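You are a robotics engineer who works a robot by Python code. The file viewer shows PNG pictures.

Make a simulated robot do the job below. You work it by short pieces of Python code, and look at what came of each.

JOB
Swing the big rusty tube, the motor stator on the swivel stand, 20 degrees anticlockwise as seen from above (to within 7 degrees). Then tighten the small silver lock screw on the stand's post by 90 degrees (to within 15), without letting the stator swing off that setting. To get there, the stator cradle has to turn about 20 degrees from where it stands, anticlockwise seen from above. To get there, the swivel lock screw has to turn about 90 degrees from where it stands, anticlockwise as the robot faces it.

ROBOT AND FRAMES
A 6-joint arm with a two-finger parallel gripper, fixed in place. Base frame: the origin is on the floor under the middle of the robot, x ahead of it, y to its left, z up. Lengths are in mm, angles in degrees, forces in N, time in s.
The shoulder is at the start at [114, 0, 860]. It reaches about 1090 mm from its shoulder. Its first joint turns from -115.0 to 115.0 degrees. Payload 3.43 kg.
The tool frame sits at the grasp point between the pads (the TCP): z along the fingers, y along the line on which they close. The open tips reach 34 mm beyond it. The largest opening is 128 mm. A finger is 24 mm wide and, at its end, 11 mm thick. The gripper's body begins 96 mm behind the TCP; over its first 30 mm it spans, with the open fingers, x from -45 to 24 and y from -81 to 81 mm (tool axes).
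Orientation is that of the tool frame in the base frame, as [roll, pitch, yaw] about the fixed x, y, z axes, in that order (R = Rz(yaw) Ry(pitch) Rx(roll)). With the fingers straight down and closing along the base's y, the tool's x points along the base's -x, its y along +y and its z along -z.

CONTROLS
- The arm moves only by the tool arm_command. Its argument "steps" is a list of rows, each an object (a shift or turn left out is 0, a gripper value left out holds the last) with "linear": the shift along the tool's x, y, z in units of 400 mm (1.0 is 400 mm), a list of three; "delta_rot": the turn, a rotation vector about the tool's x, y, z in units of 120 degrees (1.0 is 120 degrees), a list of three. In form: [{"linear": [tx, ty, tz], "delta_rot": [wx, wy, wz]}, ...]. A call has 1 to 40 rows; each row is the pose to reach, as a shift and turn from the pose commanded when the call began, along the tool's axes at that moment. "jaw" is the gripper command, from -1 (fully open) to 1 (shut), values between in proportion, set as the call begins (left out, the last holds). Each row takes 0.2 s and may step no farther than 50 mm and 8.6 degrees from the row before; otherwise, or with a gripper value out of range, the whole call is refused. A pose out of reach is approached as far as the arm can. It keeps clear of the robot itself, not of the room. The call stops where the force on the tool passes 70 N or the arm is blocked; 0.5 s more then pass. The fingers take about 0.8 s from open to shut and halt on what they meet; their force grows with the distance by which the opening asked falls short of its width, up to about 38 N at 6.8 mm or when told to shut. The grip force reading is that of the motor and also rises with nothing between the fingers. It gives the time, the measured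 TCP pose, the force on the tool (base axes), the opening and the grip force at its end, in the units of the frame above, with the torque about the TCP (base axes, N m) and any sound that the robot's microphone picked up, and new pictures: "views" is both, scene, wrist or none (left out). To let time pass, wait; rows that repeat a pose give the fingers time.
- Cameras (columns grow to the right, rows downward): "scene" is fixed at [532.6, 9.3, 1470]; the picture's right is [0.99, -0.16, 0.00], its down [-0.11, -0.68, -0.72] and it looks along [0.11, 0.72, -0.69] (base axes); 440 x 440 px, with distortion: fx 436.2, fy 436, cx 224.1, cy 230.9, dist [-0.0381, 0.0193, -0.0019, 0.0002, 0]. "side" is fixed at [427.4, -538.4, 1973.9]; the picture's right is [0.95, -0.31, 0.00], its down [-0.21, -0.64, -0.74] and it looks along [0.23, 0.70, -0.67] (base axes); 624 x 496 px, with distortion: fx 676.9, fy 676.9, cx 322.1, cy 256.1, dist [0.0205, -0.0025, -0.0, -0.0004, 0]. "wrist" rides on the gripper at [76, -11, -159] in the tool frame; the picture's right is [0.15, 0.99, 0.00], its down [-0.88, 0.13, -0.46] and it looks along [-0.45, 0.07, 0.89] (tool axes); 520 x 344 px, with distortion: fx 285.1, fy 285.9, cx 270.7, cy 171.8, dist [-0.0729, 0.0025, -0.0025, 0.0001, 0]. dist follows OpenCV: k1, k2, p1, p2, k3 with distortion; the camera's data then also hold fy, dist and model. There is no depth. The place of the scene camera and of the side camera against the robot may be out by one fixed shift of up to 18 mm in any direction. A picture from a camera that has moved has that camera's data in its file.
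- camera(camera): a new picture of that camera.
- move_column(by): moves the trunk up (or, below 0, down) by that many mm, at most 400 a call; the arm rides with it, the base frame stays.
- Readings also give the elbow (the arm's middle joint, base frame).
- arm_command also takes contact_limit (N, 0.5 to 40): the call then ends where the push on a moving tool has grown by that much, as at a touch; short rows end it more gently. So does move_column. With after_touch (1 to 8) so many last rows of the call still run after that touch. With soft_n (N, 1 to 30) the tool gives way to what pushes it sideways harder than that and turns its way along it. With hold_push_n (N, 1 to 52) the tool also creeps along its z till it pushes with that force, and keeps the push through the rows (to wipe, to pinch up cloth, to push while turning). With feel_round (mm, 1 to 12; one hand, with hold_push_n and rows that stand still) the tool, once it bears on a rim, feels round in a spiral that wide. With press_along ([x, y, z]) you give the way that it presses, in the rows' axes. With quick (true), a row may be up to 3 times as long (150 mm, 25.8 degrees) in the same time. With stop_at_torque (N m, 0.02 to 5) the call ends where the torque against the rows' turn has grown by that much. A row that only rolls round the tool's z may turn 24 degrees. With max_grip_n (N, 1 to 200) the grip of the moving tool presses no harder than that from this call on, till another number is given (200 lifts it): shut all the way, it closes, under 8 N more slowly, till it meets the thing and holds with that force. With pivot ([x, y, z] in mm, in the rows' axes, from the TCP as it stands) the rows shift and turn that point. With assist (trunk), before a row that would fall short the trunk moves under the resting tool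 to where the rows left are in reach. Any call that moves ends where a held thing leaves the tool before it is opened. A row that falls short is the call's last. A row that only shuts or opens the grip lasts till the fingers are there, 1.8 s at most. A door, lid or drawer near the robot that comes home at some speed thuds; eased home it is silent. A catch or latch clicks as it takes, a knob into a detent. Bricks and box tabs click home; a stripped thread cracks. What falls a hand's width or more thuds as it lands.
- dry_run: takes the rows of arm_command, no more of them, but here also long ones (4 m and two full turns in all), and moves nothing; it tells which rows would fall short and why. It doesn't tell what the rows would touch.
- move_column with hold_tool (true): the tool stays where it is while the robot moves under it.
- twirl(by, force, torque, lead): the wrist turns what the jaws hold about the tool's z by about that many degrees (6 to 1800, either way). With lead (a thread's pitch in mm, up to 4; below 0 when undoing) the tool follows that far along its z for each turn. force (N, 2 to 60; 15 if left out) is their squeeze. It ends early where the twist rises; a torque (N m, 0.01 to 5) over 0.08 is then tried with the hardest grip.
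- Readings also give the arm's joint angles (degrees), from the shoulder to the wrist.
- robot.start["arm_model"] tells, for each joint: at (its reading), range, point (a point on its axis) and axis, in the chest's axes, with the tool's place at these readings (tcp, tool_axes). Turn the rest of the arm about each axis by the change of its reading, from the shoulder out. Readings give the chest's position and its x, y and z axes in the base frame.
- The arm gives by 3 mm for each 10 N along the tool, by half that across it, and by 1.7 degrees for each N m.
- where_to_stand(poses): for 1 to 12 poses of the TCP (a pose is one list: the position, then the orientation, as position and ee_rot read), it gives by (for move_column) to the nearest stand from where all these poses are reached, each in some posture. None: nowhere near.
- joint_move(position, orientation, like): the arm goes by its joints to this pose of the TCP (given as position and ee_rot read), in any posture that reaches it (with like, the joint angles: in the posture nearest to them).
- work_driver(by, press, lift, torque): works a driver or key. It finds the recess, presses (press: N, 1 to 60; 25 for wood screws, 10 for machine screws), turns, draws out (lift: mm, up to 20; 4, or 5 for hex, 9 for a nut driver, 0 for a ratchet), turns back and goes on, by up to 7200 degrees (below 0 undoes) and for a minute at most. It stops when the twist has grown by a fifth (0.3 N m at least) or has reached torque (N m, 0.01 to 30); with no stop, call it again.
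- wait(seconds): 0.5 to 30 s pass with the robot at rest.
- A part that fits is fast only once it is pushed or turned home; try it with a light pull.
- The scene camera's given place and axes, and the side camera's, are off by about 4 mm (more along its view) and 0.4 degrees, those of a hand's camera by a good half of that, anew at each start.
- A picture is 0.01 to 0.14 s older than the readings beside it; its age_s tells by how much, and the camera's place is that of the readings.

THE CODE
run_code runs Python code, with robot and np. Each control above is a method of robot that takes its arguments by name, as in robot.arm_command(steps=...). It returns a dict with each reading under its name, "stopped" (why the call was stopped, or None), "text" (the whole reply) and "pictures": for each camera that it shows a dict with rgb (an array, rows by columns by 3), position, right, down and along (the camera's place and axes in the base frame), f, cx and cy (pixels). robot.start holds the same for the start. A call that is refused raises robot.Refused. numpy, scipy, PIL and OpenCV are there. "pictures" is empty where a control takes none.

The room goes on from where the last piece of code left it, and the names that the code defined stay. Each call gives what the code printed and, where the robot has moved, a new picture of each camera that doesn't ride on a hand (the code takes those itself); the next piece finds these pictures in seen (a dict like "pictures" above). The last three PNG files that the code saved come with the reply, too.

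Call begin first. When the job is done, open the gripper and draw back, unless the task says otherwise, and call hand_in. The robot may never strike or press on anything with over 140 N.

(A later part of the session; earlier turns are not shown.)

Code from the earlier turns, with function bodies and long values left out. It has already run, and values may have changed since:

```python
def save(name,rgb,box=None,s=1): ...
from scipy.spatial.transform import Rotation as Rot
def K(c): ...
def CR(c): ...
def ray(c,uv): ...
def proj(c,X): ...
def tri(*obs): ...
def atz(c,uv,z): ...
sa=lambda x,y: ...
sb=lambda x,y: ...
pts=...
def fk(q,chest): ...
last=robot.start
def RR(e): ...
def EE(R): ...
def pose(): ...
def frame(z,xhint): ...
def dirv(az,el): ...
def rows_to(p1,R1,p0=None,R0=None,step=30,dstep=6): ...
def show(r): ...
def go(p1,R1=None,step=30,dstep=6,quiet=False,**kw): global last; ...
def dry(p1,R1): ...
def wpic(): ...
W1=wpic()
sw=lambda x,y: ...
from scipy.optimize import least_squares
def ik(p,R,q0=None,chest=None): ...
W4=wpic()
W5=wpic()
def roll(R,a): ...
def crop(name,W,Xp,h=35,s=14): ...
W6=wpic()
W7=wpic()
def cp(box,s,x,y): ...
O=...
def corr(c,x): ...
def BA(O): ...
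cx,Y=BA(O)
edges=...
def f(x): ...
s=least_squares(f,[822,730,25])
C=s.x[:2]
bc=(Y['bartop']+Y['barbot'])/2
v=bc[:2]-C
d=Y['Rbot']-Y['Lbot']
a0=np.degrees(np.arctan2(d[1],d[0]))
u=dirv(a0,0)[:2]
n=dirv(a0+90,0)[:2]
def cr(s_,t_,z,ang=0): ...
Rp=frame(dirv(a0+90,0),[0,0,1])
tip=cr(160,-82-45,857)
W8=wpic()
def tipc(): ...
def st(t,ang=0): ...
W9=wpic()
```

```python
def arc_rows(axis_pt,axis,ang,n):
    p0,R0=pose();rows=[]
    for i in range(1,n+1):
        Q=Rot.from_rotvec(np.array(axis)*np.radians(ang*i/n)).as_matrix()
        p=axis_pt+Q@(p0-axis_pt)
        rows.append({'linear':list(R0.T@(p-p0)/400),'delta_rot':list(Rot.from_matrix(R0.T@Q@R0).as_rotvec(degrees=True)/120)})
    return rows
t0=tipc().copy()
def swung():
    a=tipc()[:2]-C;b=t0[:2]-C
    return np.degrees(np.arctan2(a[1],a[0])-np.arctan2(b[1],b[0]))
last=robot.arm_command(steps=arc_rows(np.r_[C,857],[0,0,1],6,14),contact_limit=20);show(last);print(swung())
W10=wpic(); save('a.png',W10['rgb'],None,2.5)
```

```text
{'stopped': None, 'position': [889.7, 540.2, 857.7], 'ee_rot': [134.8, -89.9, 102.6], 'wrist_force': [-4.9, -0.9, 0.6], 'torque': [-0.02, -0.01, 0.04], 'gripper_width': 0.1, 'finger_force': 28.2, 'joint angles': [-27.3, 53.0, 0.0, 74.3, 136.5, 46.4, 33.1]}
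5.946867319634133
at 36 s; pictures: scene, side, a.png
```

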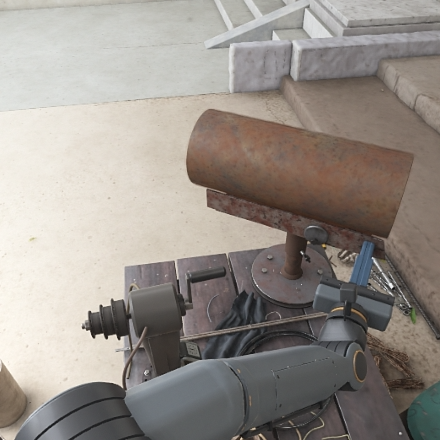

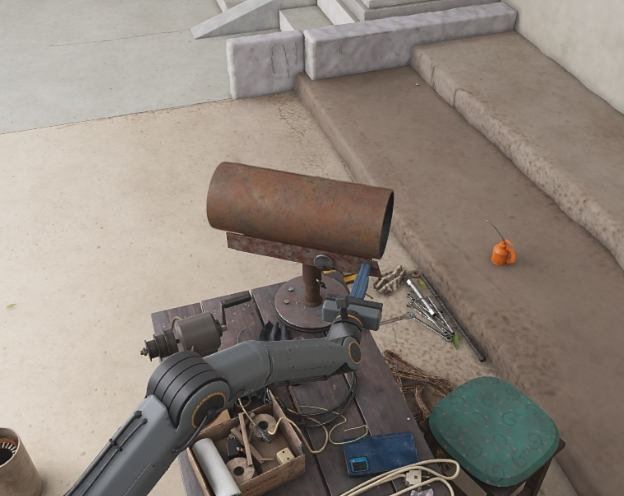

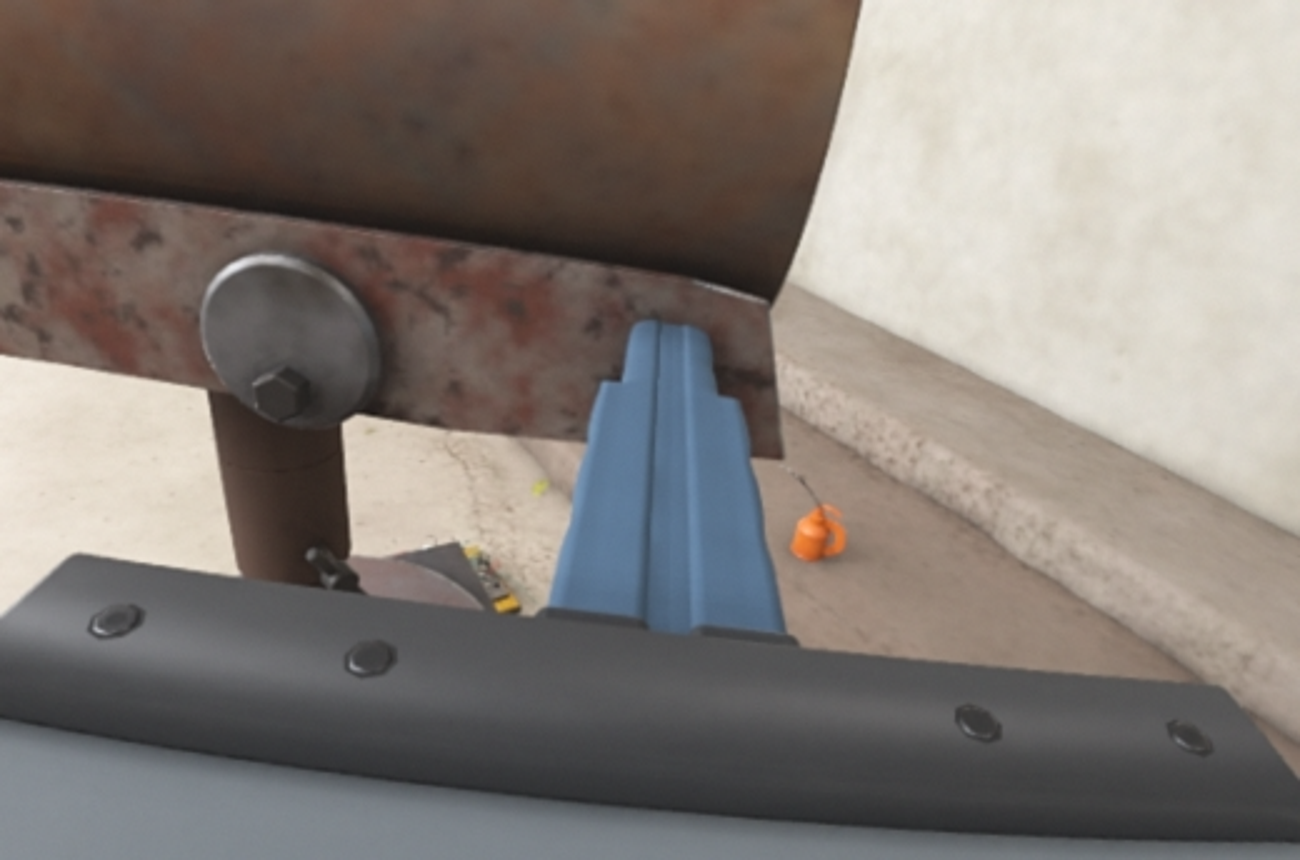

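```python
rows=arc_rows(np.r_[C,857],[0,0,1],20.2-swung(),36)
print(robot.dry_run(steps=rows)['text'])
last=robot.arm_command(steps=rows,contact_limit=20);show(last);print(swung())
W11=wpic(); save('a.png',W11['rgb'],None,2)
p,R=pose()
go(p-50*R[:,2],R,step=8)
W12=wpic(); save('b.png',W12['rgb'],None,2.5)
```

```text
every row is in reach
{'stopped': None, 'position': [934.0, 560.9, 858.3], 'ee_rot': [144.9, -89.7, 106.2], 'wrist_force': [-3.7, -0.6, -1.5], 'torque': [0.04, -0.05, -0.06], 'gripper_width': 0.1, 'finger_force': 27.8, 'joint angles': [-23.7, 67.5, 0.0, 45.2, 109.3, 51.3, 60.4]}
19.787752908446414
{'stopped': None, 'position': [916.7, 515.4, 857.1], 'ee_rot': [133.4, -89.7, 117.4], 'wrist_force': [0.4, 0.4, -0.3], 'torque': [0.02, -0.02, -0.01], 'gripper_width': 0.1, 'finger_force': 27.6, 'joint angles': [-21.1, 61.1, 0.0, 58.3, 112.3, 55.8, 53.6]}
at 45 s; pictures: scene, side, a.png, b.png
```

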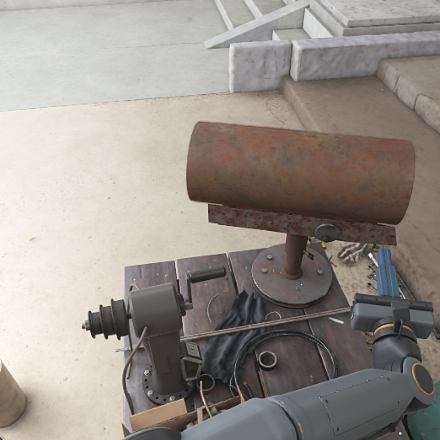

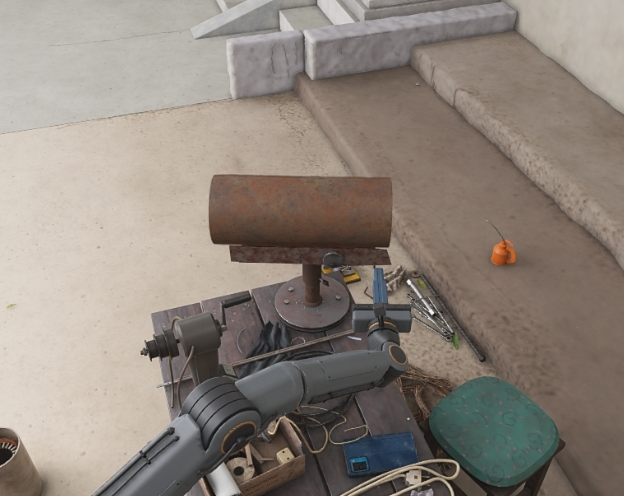

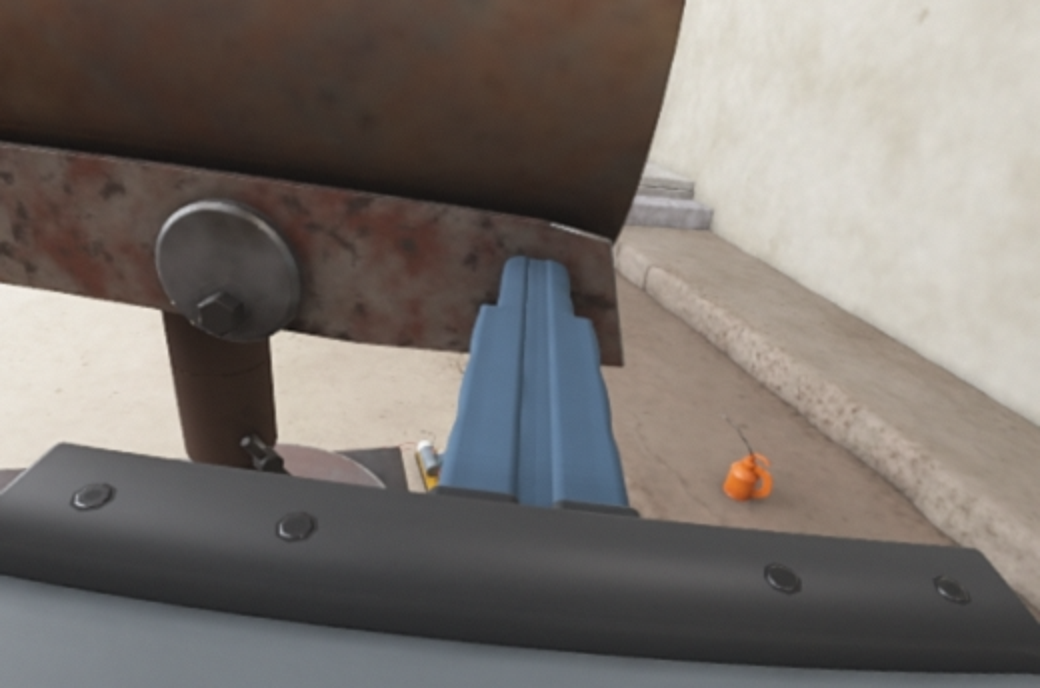

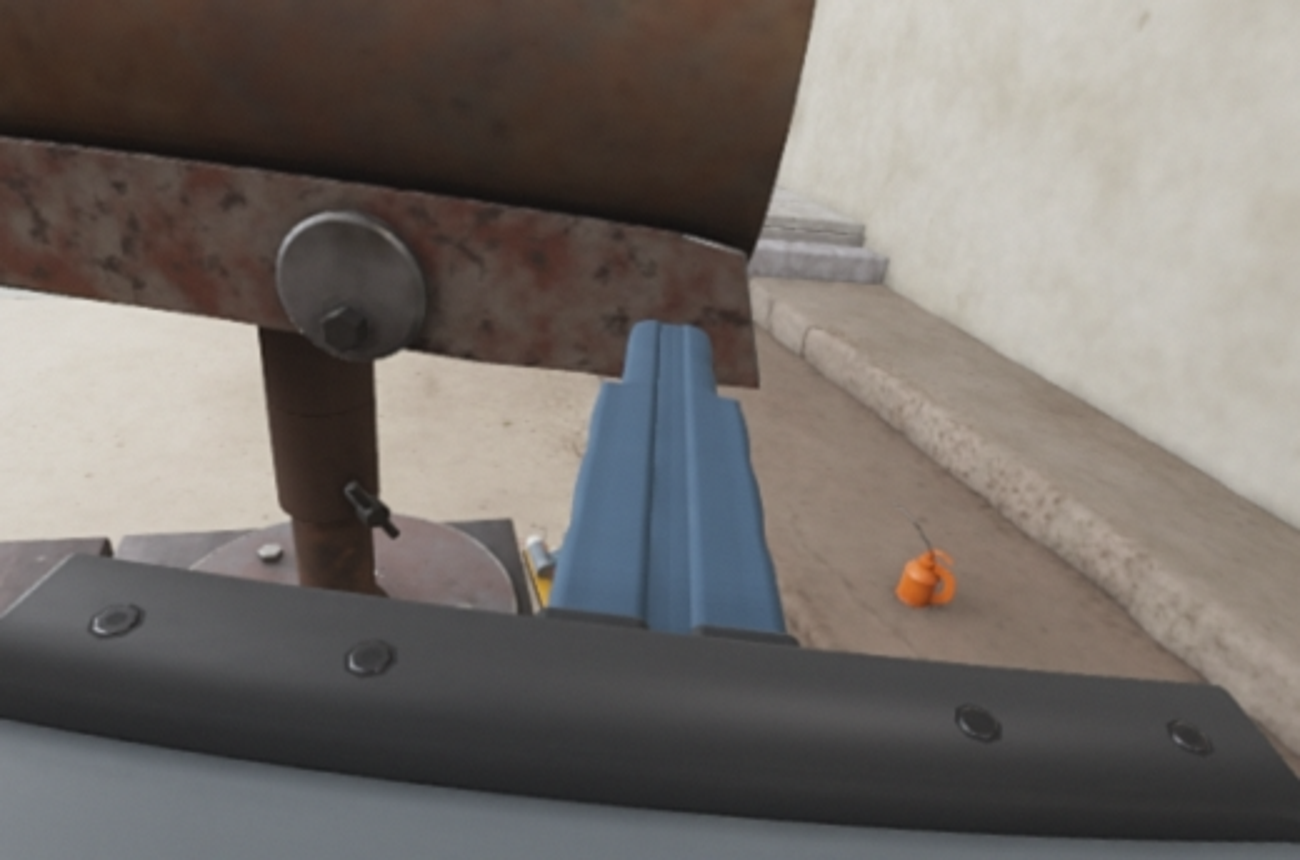

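```python
S1,D1=seen['scene'],seen['side']
save('a.png',S1['rgb'],(170,80,440,350),4)
save('b.png',D1['rgb'],(190,140,420,370),4.5)
def rotC(Xp,ang):
    Q=Rot.from_euler('z',ang,degrees=True).as_matrix();c=np.r_[C,0];return c+Q@(np.array(Xp)-c)
for nm,c,bx,s_,pp in [('scene',S1,(170,80),4,0),('side',D1,(190,140),4.5,1)]:
    for k,kk in [('Lbot','cradleL_bot'),('Rbot','cradleR_bot')]:
        off=np.array(pts[kk][pp])-(proj(c,Y[k])[0]+.5-bx)*s_
        print(nm,k,'off',off.round(0),[(a,((proj(c,rotC(Y[k],a))[0]+.5-bx)*s_+off).round(0).tolist()) for a in (17,20,23)])
```

```text
scene Lbot off [ 7. 16.] [(17, [151.0, 555.0]), (20, [155.0, 569.0]), (23, [159.0, 582.0])]
scene Rbot off [-1.  8.] [(17, [898.0, 671.0]), (20, [905.0, 658.0]), (23, [911.0, 644.0])]
side Lbot off [-3.  7.] [(17, [181.0, 534.0]), (20, [186.0, 546.0]), (23, [192.0, 559.0])]
side Rbot off [-13.   5.] [(17, [895.0, 569.0]), (20, [902.0, 556.0]), (23, [908.0, 543.0])]
at 45 s; pictures: a.png, b.png
```

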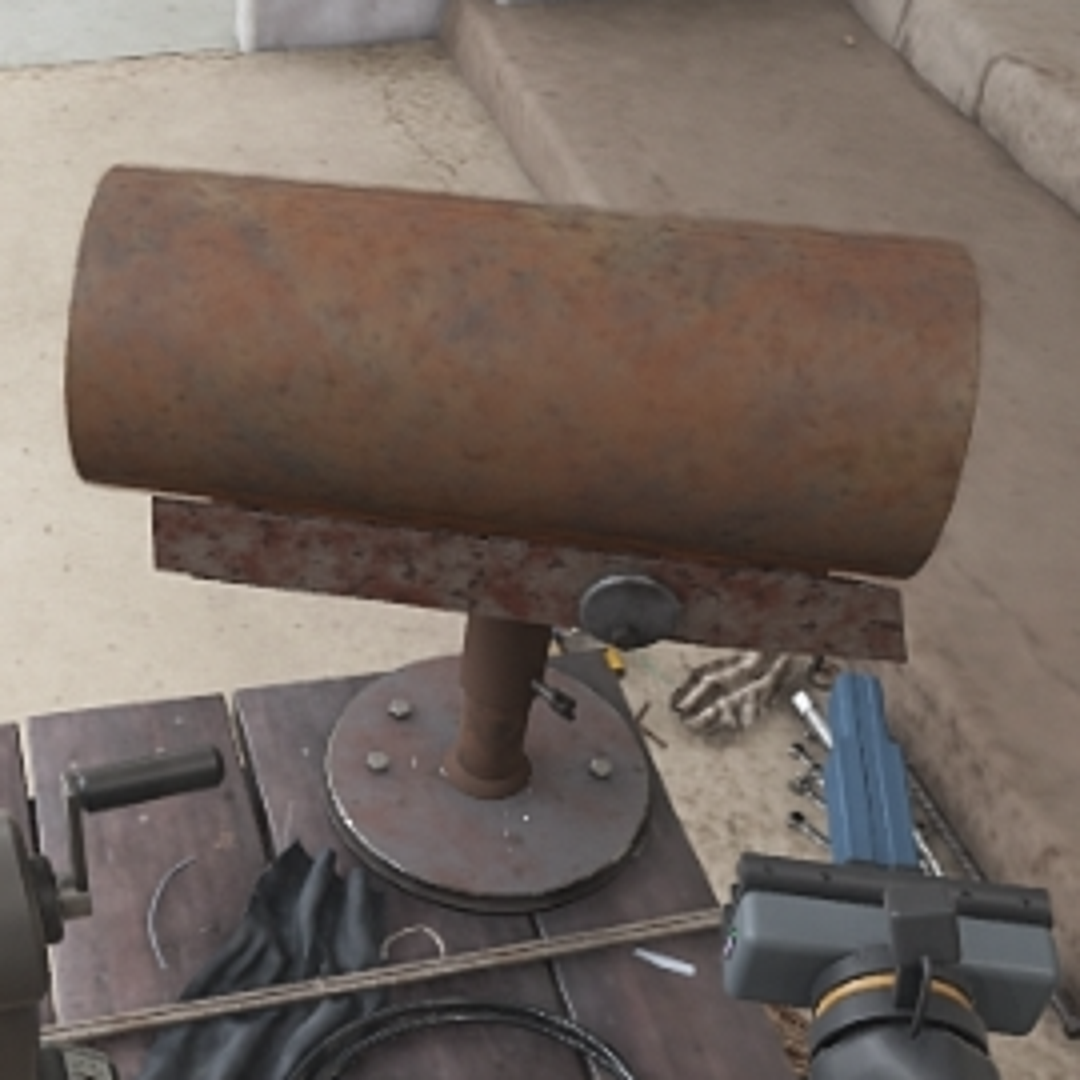

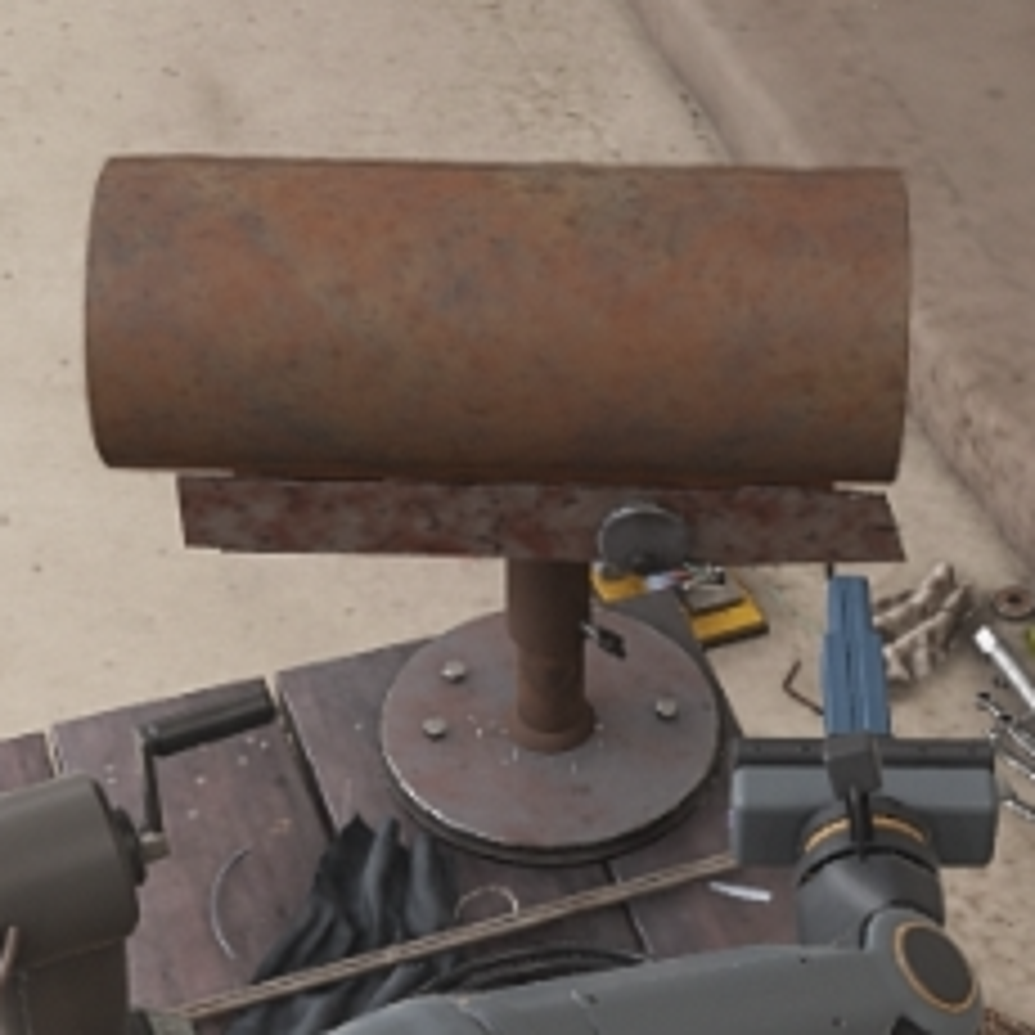

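```python
ang=19.7
U=np.array([0,0,1.])
def setscrew(ang):
    global SC,A,L
    SC=rotC(bc,ang);A=np.r_[C-SC[:2],0];A/=np.linalg.norm(A);L=np.cross(U,A)
setscrew(ang);print(SC,A,L)
print('head-on',robot.where_to_stand(poses=[list(SC-24*A)+list(EE(frame(A,U)))])['text'])
def bdir(th): return U*np.cos(np.radians(th))+L*np.sin(np.radians(th))
bb=rotC(Y['bartop'],ang)-rotC(Y['barbot'],ang);th0=np.degrees(np.arctan2(bb@L,bb@U));print('th0',th0,'axial',bb@A)
def push_pose(th,w=36,az=86,el=-8,lead=None,xo=-2,zo=24,gap=0):
    if lead is None: lead=np.interp(th,[30,120],[15,6])
    R=frame(dirv(az,el),bdir(th+lead))
    E=SC+22*bdir(th)
    return E-R@np.array([xo,w/2-3-gap,zo]),R
def box_pts(x,y,z,d=2):
    g=np.meshgrid(*[np.linspace(a,b,max(2,int((b-a)/d)+1)) for a,b in (x,y,z)]);return np.array([k.ravel() for k in g]).T
def cyl_d(Pn,c,ax,r,h0,h1):
    v=Pn-c;h=v@ax;rr=np.linalg.norm(v-np.outer(h,ax),axis=1)
    dr=rr-r;dh=np.maximum(h0-h,h-h1)
    return (np.hypot(np.maximum(dr,0),np.maximum(dh,0))+np.minimum(np.maximum(dr,dh),0)).min()
def clear(p,R,th,w=36):
    f1=np.vstack([box_pts((-12,12),(w/2,w/2+11),(10,37),1),box_pts((-14,14),(w/2,w/2+24),(-96,10),4)])
    f2=f1*[1,-1,1];body=np.vstack([box_pts((-45,30),(-85,85),(-180,-96),8),box_pts((55,100),(-35,15),(-195,-145),8)])
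    out={}
    for nm,Q in (('f+',f1),('f-',f2),('body',body)):
        Pn=Q@R.T+p;c0=np.r_[C,0]
        o={'collar':cyl_d(Pn,c0,U,25.6,698,835),'post':cyl_d(Pn,c0,U,21,620,698),'head':cyl_d(Pn,SC,A,7,-5,6),'shaft':cyl_d(Pn,SC,A,4,0,25),'bar':cyl_d(Pn,SC,bdir(th),3,-22,22)}
        if nm=='body': o={'zmin':Pn[:,2].min(),'zmax':Pn[:,2].max(),'tmax':((Pn[:,:2]-C)@dirv(a0+ang+90,0)[:2]).max()}
        out[nm]={k:int(round(v)) for k,v in o.items()}
    return out
for th in (22,30,45,60,75,90,105,120,126):
    p,R=push_pose(th);print(th,p.round(0),ik(p,R,[-30,75,0,45,105,60,20])[:2],clear(p,R,th))
```

```text
[844.85008375 685.73054768 714.6191921 ] [-0.48811563  0.87277897  0.        ] [-0.87277897 -0.48811563  0.        ]
solution.py:74: UserWarning: Gimbal lock detected. Setting third angle to zero since it is not possible to uniquely determine all angles.
head-on by: None
th0 30.427937181456155 axial 0.36958033013780467
22 [822. 658. 732.] (array([-30.7,  74.6,   0. ,  44. , 100.3,  55.8,  26.7]), 0.0) {'f+': {'collar': 9, 'post': 37, 'head': 6, 'shaft': 9, 'bar': 0}, 'f-': {'collar': 11, 'post': 18, 'head': 20, 'shaft': 19, 'bar': 26}, 'body': {'zmin': 661, 'zmax': 849, 'tmax': -131}}
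30 [821. 656. 728.] (array([-30.6,  74.4,   0. ,  44.8, 100.6,  56. ,  17.6]), 0.0) {'f+': {'collar': 9, 'post': 37, 'head': 5, 'shaft': 8, 'bar': 0}, 'f-': {'collar': 13, 'post': 18, 'head': 20, 'shaft': 20, 'bar': 26}, 'body': {'zmin': 652, 'zmax': 839, 'tmax': -132}}
45 [820. 653. 722.] (array([-30.5,  74.5,   0. ,  45.6, 101.1,  56.3,   1.4]), 0.0) {'f+': {'collar': 10, 'post': 36, 'head': 4, 'shaft': 7, 'bar': 0}, 'f-': {'collar': 16, 'post': 20, 'head': 21, 'shaft': 23, 'bar': 26}, 'body': {'zmin': 640, 'zmax': 834, 'tmax': -135}}
60 [820. 651. 715.] (array([-30.3,  75. ,   0. ,  45.5, 101.3,  56.5, -15.1]), 0.0) {'f+': {'collar': 11, 'post': 35, 'head': 3, 'shaft': 6, 'bar': 0}, 'f-': {'collar': 18, 'post': 22, 'head': 22, 'shaft': 25, 'bar': 27}, 'body': {'zmin': 635, 'zmax': 829, 'tmax': -138}}
75 [822. 650. 709.] (array([-30.2,  75.9,   0. ,  44.6, 101.2,  56.6, -31.3]), 0.0) {'f+': {'collar': 13, 'post': 30, 'head': 2, 'shaft': 5, 'bar': 0}, 'f-': {'collar': 23, 'post': 24, 'head': 23, 'shaft': 26, 'bar': 27}, 'body': {'zmin': 638, 'zmax': 818, 'tmax': -143}}
90 [826. 649. 703.] (array([-30. ,  77.1,   0. ,  42.9, 100.8,  56.7, -46.4]), 0.0) {'f+': {'collar': 13, 'post': 25, 'head': 1, 'shaft': 4, 'bar': 0}, 'f-': {'collar': 28, 'post': 25, 'head': 23, 'shaft': 27, 'bar': 28}, 'body': {'zmin': 627, 'zmax': 821, 'tmax': -147}}
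105 [830. 649. 698.] (array([-29.9,  78.6,   0. ,  40.6, 100.2,  56.6, -59.9]), 0.0) {'f+': {'collar': 13, 'post': 21, 'head': 2, 'shaft': 4, 'bar': 0}, 'f-': {'collar': 32, 'post': 26, 'head': 24, 'shaft': 28, 'bar': 28}, 'body': {'zmin': 624, 'zmax': 819, 'tmax': -149}}
120 [835. 650. 695.] (array([-29.8,  80.3,   0. ,  37.5,  99.2,  56.5, -71.7]), 0.0) {'f+': {'collar': 12, 'post': 18, 'head': 2, 'shaft': 4, 'bar': 0}, 'f-': {'collar': 35, 'post': 29, 'head': 24, 'shaft': 29, 'bar': 29}, 'body': {'zmin': 622, 'zmax': 812, 'tmax': -141}}
126 [838. 651. 694.] (array([-29.7,  81.1,   0. ,  36.1,  98.8,  56.4, -76.5]), 0.0) {'f+': {'collar': 11, 'post': 17, 'head': 3, 'shaft': 4, 'bar': 0}, 'f-': {'collar': 36, 'post': 30, 'head': 24, 'shaft': 29, 'bar': 29}, 'body': {'zmin': 616, 'zmax': 808, 'tmax': -138}}
at 45 s; pictures: scene, side
```

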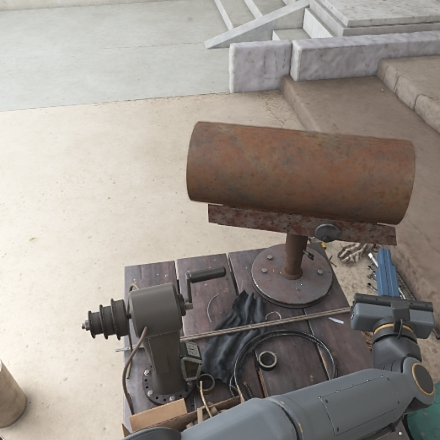

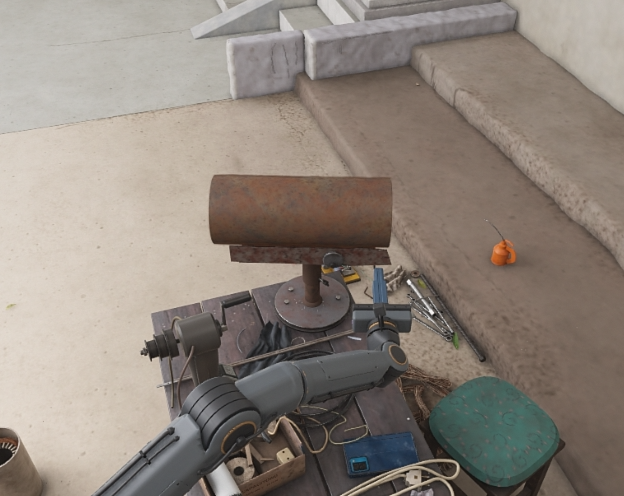

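```python
def PP(th,gap=0,**k): return push_pose(th,el=np.interp(th,[30,120],[-9,-18]),xo=-4,zo=25,gap=gap,**k)
for th in (30,60,90,120,126):
    p,R=PP(th);print(th,p.round(0),ik(p,R,[-30,75,0,45,105,60,20])[:2],clear(p,R,th))
p,R=PP(th0,gap=7);print(clear(p,R,th0))
go([850,490,800],frame(dirv(80,-5),U),step=20,jaw=0.4375)
go(p-130*R[:,2],R,step=20)
W13=wpic(); bx13=crop('a.png',corr(W13,cx),SC)
go(p-50*R[:,2],R,step=12,contact_limit=6)
W14=wpic(); bx14=crop('b.png',corr(W14,cx),SC); save('c.png',W14['rgb'],None,2.5)
for W,bx in ((W13,bx13),(W14,bx14)): print((proj(corr(W,cx),[SC+22*bdir(th0),SC-22*bdir(th0),SC-5*A])+.5-bx[:2])*14)
```

```text
30 [820. 656. 730.] (array([-30.7,  73.5,   0. ,  45.7,  99.6,  55.5,  17.8]), 0.0) {'f+': {'collar': 9, 'post': 38, 'head': 6, 'shaft': 9, 'bar': 0}, 'f-': {'collar': 14, 'post': 20, 'head': 21, 'shaft': 21, 'bar': 27}, 'body': {'zmin': 656, 'zmax': 843, 'tmax': -133}}
60 [819. 650. 717.] (array([-30.5,  73. ,   0. ,  46.7,  96.7,  54.3, -14.5]), 0.0) {'f+': {'collar': 11, 'post': 35, 'head': 4, 'shaft': 7, 'bar': 0}, 'f-': {'collar': 22, 'post': 26, 'head': 23, 'shaft': 26, 'bar': 27}, 'body': {'zmin': 646, 'zmax': 843, 'tmax': -135}}
90 [825. 647. 706.] (array([-30.3,  74.1,   0. ,  44.3,  92.2,  53. , -43.9]), 0.0) {'f+': {'collar': 13, 'post': 25, 'head': 3, 'shaft': 6, 'bar': 0}, 'f-': {'collar': 33, 'post': 31, 'head': 24, 'shaft': 28, 'bar': 28}, 'body': {'zmin': 644, 'zmax': 845, 'tmax': -138}}
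120 [834. 648. 699.] (array([-30.2,  76.3,   0. ,  39.1,  86.3,  52. , -64.3]), 0.0) {'f+': {'collar': 11, 'post': 19, 'head': 5, 'shaft': 7, 'bar': 0}, 'f-': {'collar': 38, 'post': 35, 'head': 25, 'shaft': 30, 'bar': 29}, 'body': {'zmin': 652, 'zmax': 841, 'tmax': -140}}
126 [836. 649. 697.] (array([-30.2,  77. ,   0. ,  37.7,  85.8,  52.1, -68.5]), 0.0) {'f+': {'collar': 10, 'post': 18, 'head': 6, 'shaft': 8, 'bar': 0}, 'f-': {'collar': 39, 'post': 36, 'head': 25, 'shaft': 30, 'bar': 29}, 'body': {'zmin': 648, 'zmax': 837, 'tmax': -139}}
{'f+': {'collar': 10, 'post': 43, 'head': 12, 'shaft': 15, 'bar': 7}, 'f-': {'collar': 13, 'post': 20, 'head': 14, 'shaft': 15, 'bar': 20}, 'body': {'zmin': 660, 'zmax': 848, 'tmax': -131}}
{'stopped': None, 'position': [851.1, 490.2, 799.3], 'ee_rot': [-177.4, -85.5, 77.4], 'wrist_force': [-0.5, 0.5, 0.2], 'torque': [-0.05, -0.04, 0.0], 'gripper_width': 36.3, 'finger_force': 0.1, 'joint angles': [-19.3, 58.4, 0.0, 69.5, 105.1, 64.4, 50.1]}
{'stopped': None, 'position': [814.8, 527.1, 754.9], 'ee_rot': [103.1, -45.7, 166.8], 'wrist_force': [-0.6, -0.3, 0.5], 'torque': [-0.02, 0.0, -0.04], 'gripper_width': 36.3, 'finger_force': 0.1, 'joint angles': [-22.2, 61.1, 0.0, 67.7, 99.4, 64.1, 7.5]}
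a.png (np.int64(232), np.int64(87), np.int64(302), np.int64(157)) 14
{'stopped': None, 'position': [822.3, 606.8, 744.3], 'ee_rot': [103.4, -46.0, 166.5], 'wrist_force': [0.6, -0.4, -0.2], 'torque': [-0.01, 0.01, 0.02], 'gripper_width': 36.3, 'finger_force': 0.1, 'joint angles': [-27.4, 68.1, 0.0, 54.8, 99.8, 58.9, 13.7]}
b.png (np.int64(230), np.int64(113), np.int64(300), np.int64(183)) 14
[[607.45370469 311.02143204]
 [409.91170867 669.59282379]
 [517.744256   543.73511108]]
[[621.14537124 281.91019608]
 [377.46025974 696.48679751]
 [509.27195801 563.26189294]]
at 52 s; pictures: scene, side, a.png, b.png, c.png
```

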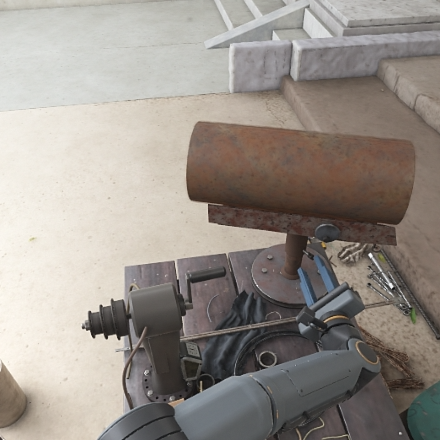

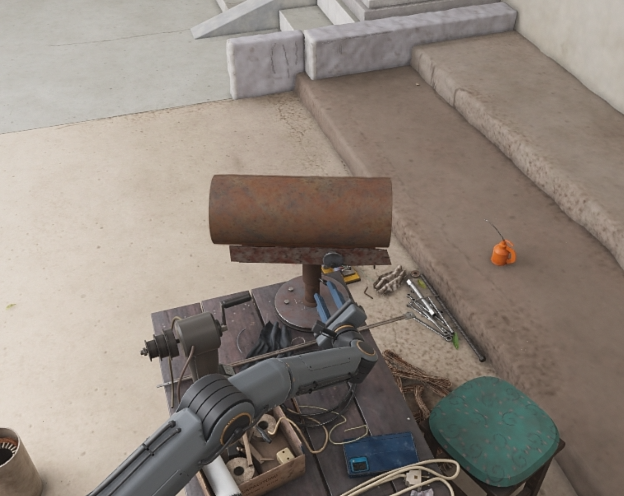

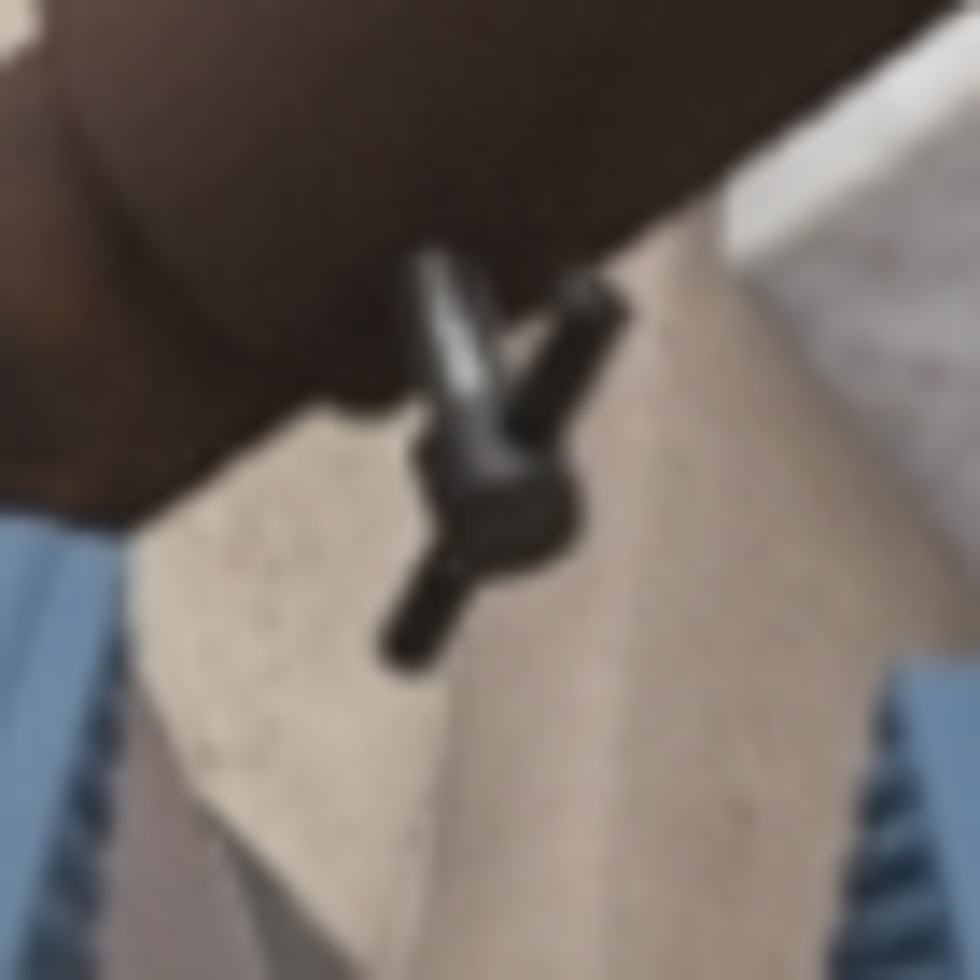

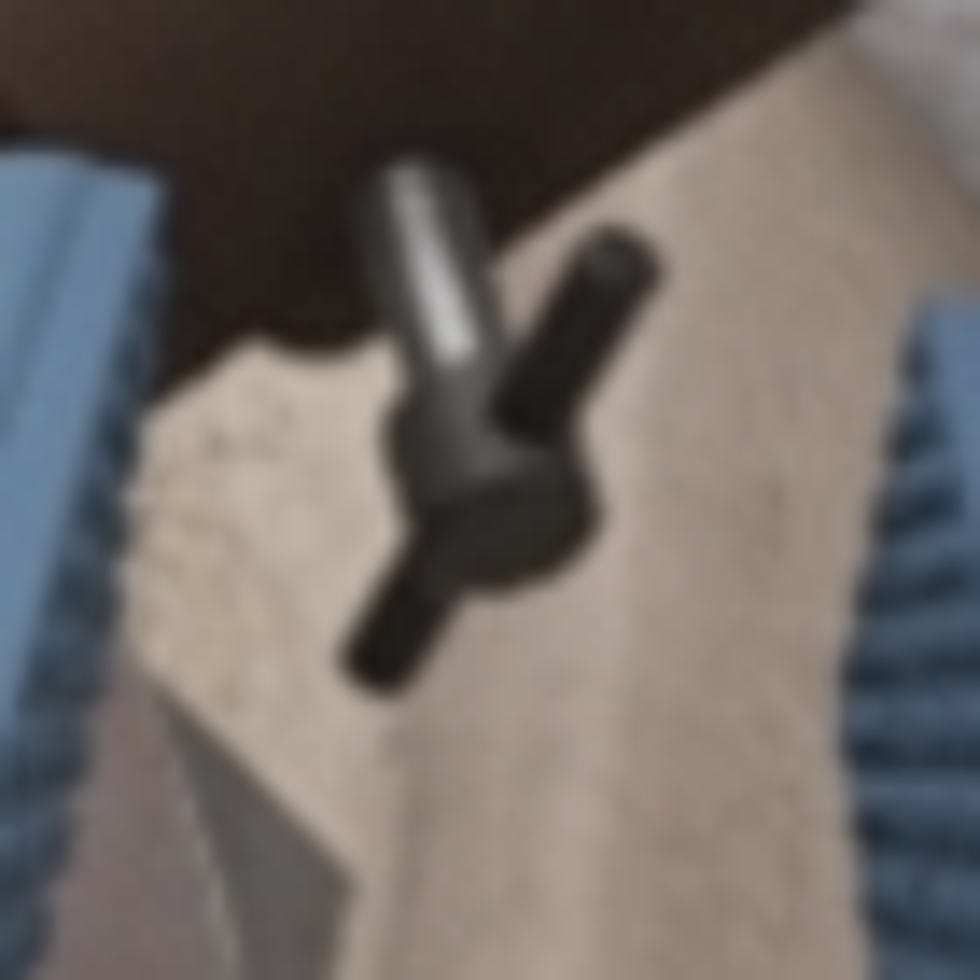

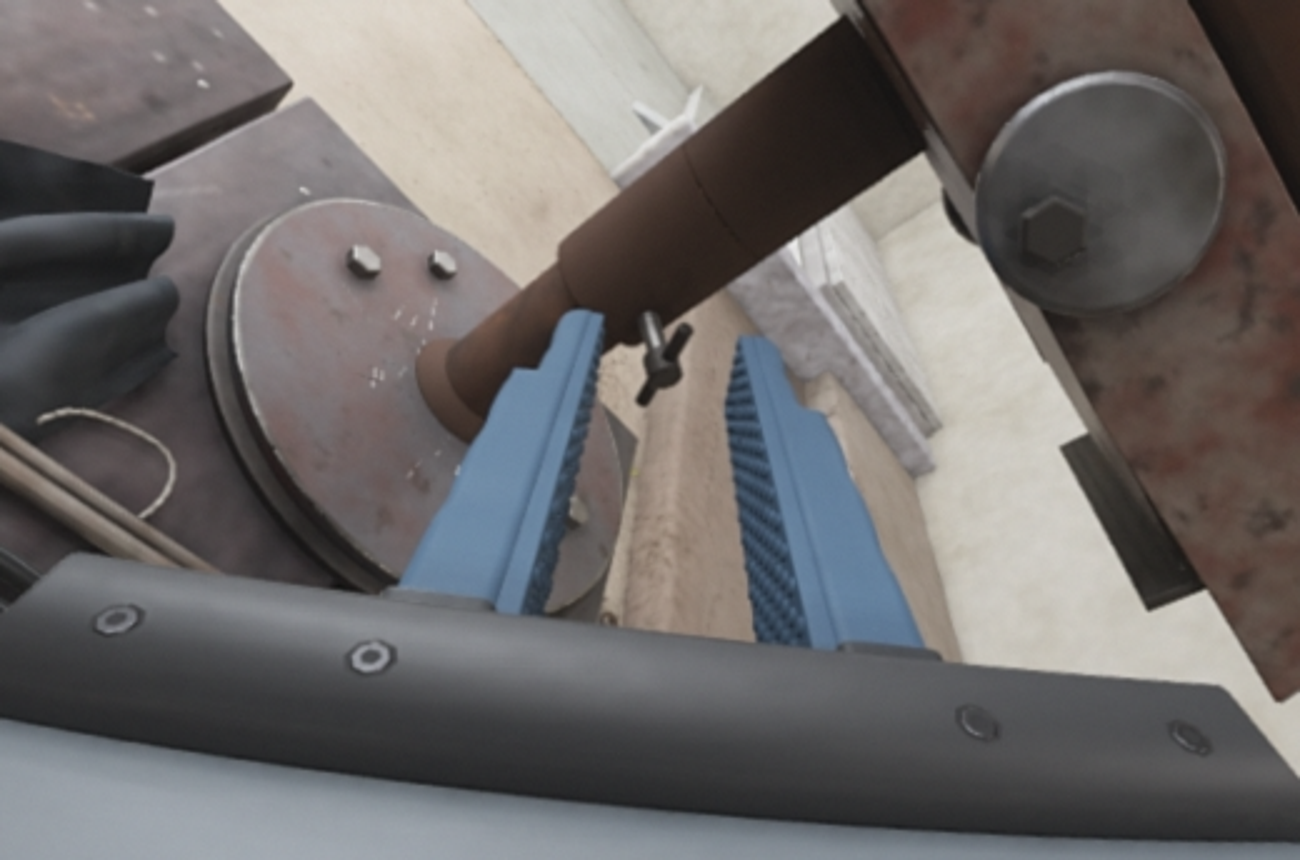

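```python
post=[(W13,bx13,{'bartop':(595,300),'barbot':(408,652),'face':(510,527)}),(W14,bx14,{'bartop':(617,260),'barbot':(377,672),'face':(505,538)})]
O2={'bolt1':[(W14,sw(444,264))],'bolt2':[(W14,sw(366,261))]}
extra_pre={'Rbot':[(W8,sw(771,399))],'Rtop':[(W8,sw(760,263))],'discbolt':[(W8,sw(341,347))],'barbot':[(W8,sw(397,547))],'bartop':[(W8,sw(351,503))]}
postobs={k:[(W,cp(bx,14,*d[k])) for W,bx,d in post] for k in ('bartop','barbot','face')}
postobs['discbolt']=[(W14,sw(1052,234)),(W12,sw(342,329))]
postobs['Rbot']=[(W14,sw(1279,701)),(W12,sw(758,387))]
postobs['Rtop']=[(W12,sw(748,255))]
postobs['barbot'].append((W12,sw(394,532)));postobs['bartop'].append((W12,sw(351,487)))
OO={k:O[k]+O2.get(k,[])+extra_pre.get(k,[]) for k in O}
ks=list(OO)
def rotc(Xp,c,a):
    Q=Rot.from_euler('z',a,degrees=True).as_matrix();c=np.r_[c,0];return c+Q@(Xp-c)
def f(x):
    r=[x[:3]/2.5*0.7,x[3:6]/0.3*0.7]
    for c,l in edges:
        for uv in l:
            o,d=ray(corr(c,x[:6]),sw(*uv));h=d[:2]/np.linalg.norm(d[:2]);v=x[6:8]-o[:2]
            r.append([0.7*(abs(h[0]*v[1]-h[1]*v[0])-x[9])])
    for i,k in enumerate(ks):
        Xk=x[10+3*i:13+3*i]
        for c,uv in OO[k]: r.append(proj(corr(c,x[:6]),Xk)[0]-uv)
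        for c,uv in postobs.get(k,[]): r.append(proj(corr(c,x[:6]),rotc(Xk,x[6:8],x[8]))[0]-uv)
    return np.concatenate(r)
s=least_squares(f,np.r_[cx,C,19.7,25.6,np.array([Y[k] for k in ks]).ravel()],loss='soft_l1')
print(s.x[:10].round(2),np.sqrt(np.mean(s.fun**2)))
cx2=s.x[:6];C2=s.x[6:8];Y2={k:s.x[10+3*i:13+3*i] for i,k in enumerate(ks)}
for k in ks: print(k,Y2[k].round(1),[np.round(proj(corr(c,cx2),rotc(Y2[k],C2,s.x[8]))[0]-uv,1).tolist() for c,uv in postobs.get(k,[])])
print('SC new',rotc((Y2['bartop']+Y2['barbot'])/2,C2,s.x[8]),SC)
p_,R_=pose()
for nm,w_,uvs in (('open',128,[(903,360),(879,431),(434,291),(434,372)]),('36',36.3,[(740,337),(725,410),(604,315)])):
    for uv,sg in zip(uvs,(1,1,-1,-1)):
        o,d=ray(corr(W14,cx2),sw(*uv));o=R_.T@(o-p_);d=R_.T@d
        print(nm,uv,'at z=34',(o+d*(34-o[2])/d[2]).round(1))
```

```text
[ 1.8000e-01 -1.1800e+00  6.3000e+00 -1.7000e-01  6.7000e-01 -1.2000e-01
  8.2049e+02  7.2873e+02  1.9330e+01  2.5130e+01] 0.6262119570107945
bolt1 [774.6 784.4 621.8] []
bolt2 [749.7 741.3 620.9] []
bolt3 [890.9 710.6 621.2] []
Rbot [922.7 537.8 833. ] [[-0.6, 1.1], [0.9, 0.2]]
Rtop [913.9 548.2 878.8] [[0.2, 0.0]]
Lbot [616.2 791.7 834.1] []
Ltop [617.5 792.2 883.4] []
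fin [892.6 565.5 814.1] []
bartop [818.  680.5 733.4] [[0.5, -0.5], [-0.3, 0.3], [-0.1, 0.7]]
barbot [839.9 684.7 696.3] [[-0.1, -0.1], [-0.4, 0.5], [0.8, 1.4]]
face [829.8 677.9 714.8] [[0.2, -0.2], [-0.3, 0.5]]
discbolt [802.2 619.9 836.2] [[0.8, -0.2], [-0.1, 1.2]]
SC new [843.72245114 687.96470167 714.86963838] [844.85008375 685.73054768 714.6191921 ]
open (903, 360) at z=34 [11.8 65.2 34. ]
open (879, 431) at z=34 [-11.   64.8  34. ]
open (434, 291) at z=34 [ 11.9 -65.4  34. ]
open (434, 372) at z=34 [-11.7 -65.3  34. ]
36 (740, 337) at z=34 [11.4 18.3 34. ]
36 (725, 410) at z=34 [-11.1  18.3  34. ]
36 (604, 315) at z=34 [ 12.  -19.4  34. ]
at 52 s; pictures: none, as the robot has not moved
```

```python
cx=(cx+2*cx2)/3
SC=np.array([844.1,687.2,714.8]);A=dirv(119.3,0);L=np.cross(U,A);th0=30.7
p,R=PP(th0,gap=7)
go(p-20*R[:,2],R,step=6,contact_limit=4)
go(p,R,step=3,contact_limit=4)
def rel(th):
    p,R=pose();return (R.T@(SC+22*bdir(th)-p)).round(1)
print('bar end in tool',rel(th0))
def look(name,th=None):
    W=wpic();bx=crop(name,corr(W,cx),SC,45,11)
    if th is not None: print('pred top,bot,face',((proj(corr(W,cx),[SC+22*bdir(th),SC-22*bdir(th),SC-5*A])+.5-bx[:2])*11).round(0).tolist())
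    return W,bx
W15,bx15=look('a.png',th0)
```

```text
{'stopped': None, 'position': [824.2, 635.9, 738.1], 'ee_rot': [103.3, -46.2, 166.4], 'wrist_force': [-0.1, 0.3, 0.2], 'torque': [0.0, -0.02, 0.02], 'gripper_width': 36.3, 'finger_force': 0.0, 'joint angles': [-29.3, 71.6, 0.0, 48.7, 99.2, 56.8, 16.6]}
{'stopped': None, 'position': [823.0, 658.7, 735.0], 'ee_rot': [103.2, -45.3, 166.2], 'wrist_force': [-0.2, -0.1, 0.5], 'torque': [-0.03, 0.01, 0.0], 'gripper_width': 36.3, 'finger_force': 0.0, 'joint angles': [-30.8, 73.8, 0.0, 44.5, 98.9, 54.9, 17.9]}
bar end in tool [-4.8  8.6 23.7]
a.png (np.int64(219), np.int64(129), np.int64(309), np.int64(219)) 11
pred top,bot,face [[632.0, 315.0], [391.0, 667.0], [519.0, 568.0]]
at 56 s; pictures: scene, side, a.png
```

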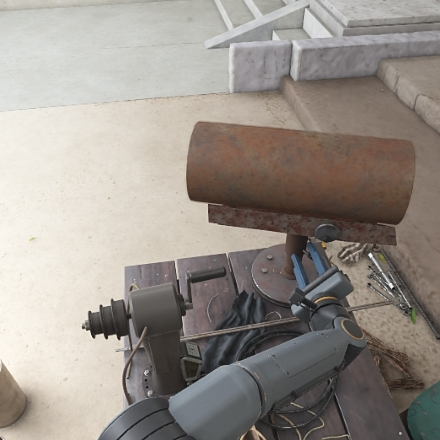

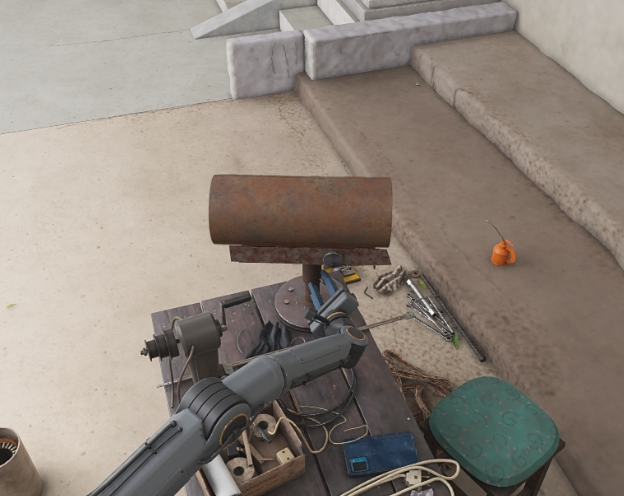

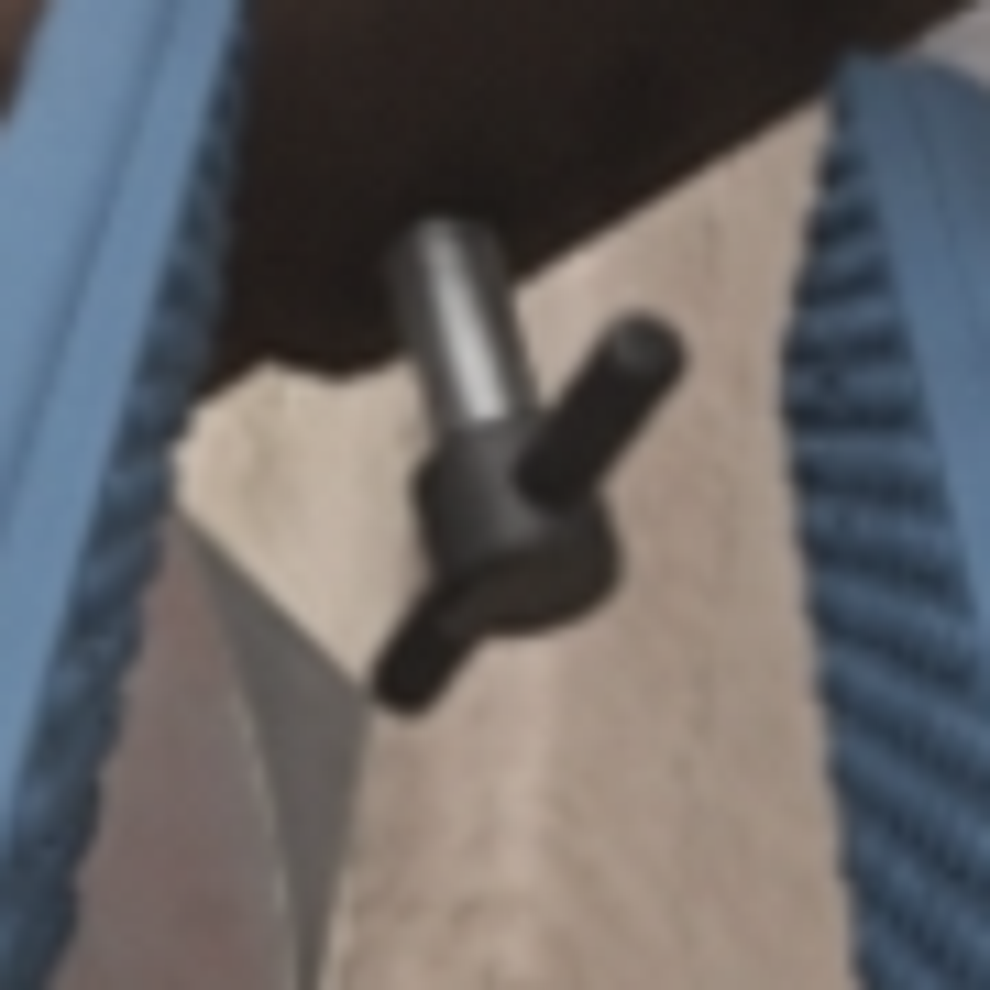

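```python
def PP(th,gap=0,**k): return push_pose(th,el=np.interp(th,[30,120],[-9,-18]),xo=-3,zo=25,gap=gap,**k)
def path(poses,**kw):
    global last
    p0,R0=pose()
    rows=[{'linear':list(R0.T@(p-p0)/400),'delta_rot':list(Rot.from_matrix(R0.T@R).as_rotvec(degrees=True)/120)} for p,R in poses]
    last=robot.arm_command(steps=rows,**kw);show(last)
path([PP(th0,gap=g) for g in (6,5,4,3,2,1,0)]+[PP(t) for t in np.linspace(th0+1.5,45,10)]+[PP(45)]*3,contact_limit=12)
print('bar end in tool',rel(45))
W16,bx16=look('a.png',45)
```

```text
{'stopped': None, 'position': [819.4, 653.6, 724.5], 'ee_rot': [102.0, -30.4, 170.1], 'wrist_force': [-1.1, -0.1, 2.1], 'torque': [0.05, 0.0, -0.03], 'gripper_width': 36.3, 'finger_force': 0.3, 'joint angles': [-30.6, 73.5, 0.0, 46.1, 98.4, 55.1, 2.0]}
bar end in tool [-2.6 13.9 25.2]
a.png (np.int64(230), np.int64(125), np.int64(320), np.int64(215)) 11
pred top,bot,face [[635.0, 340.0], [392.0, 646.0], [510.0, 570.0]]
at 60 s; pictures: scene, side, a.png
```

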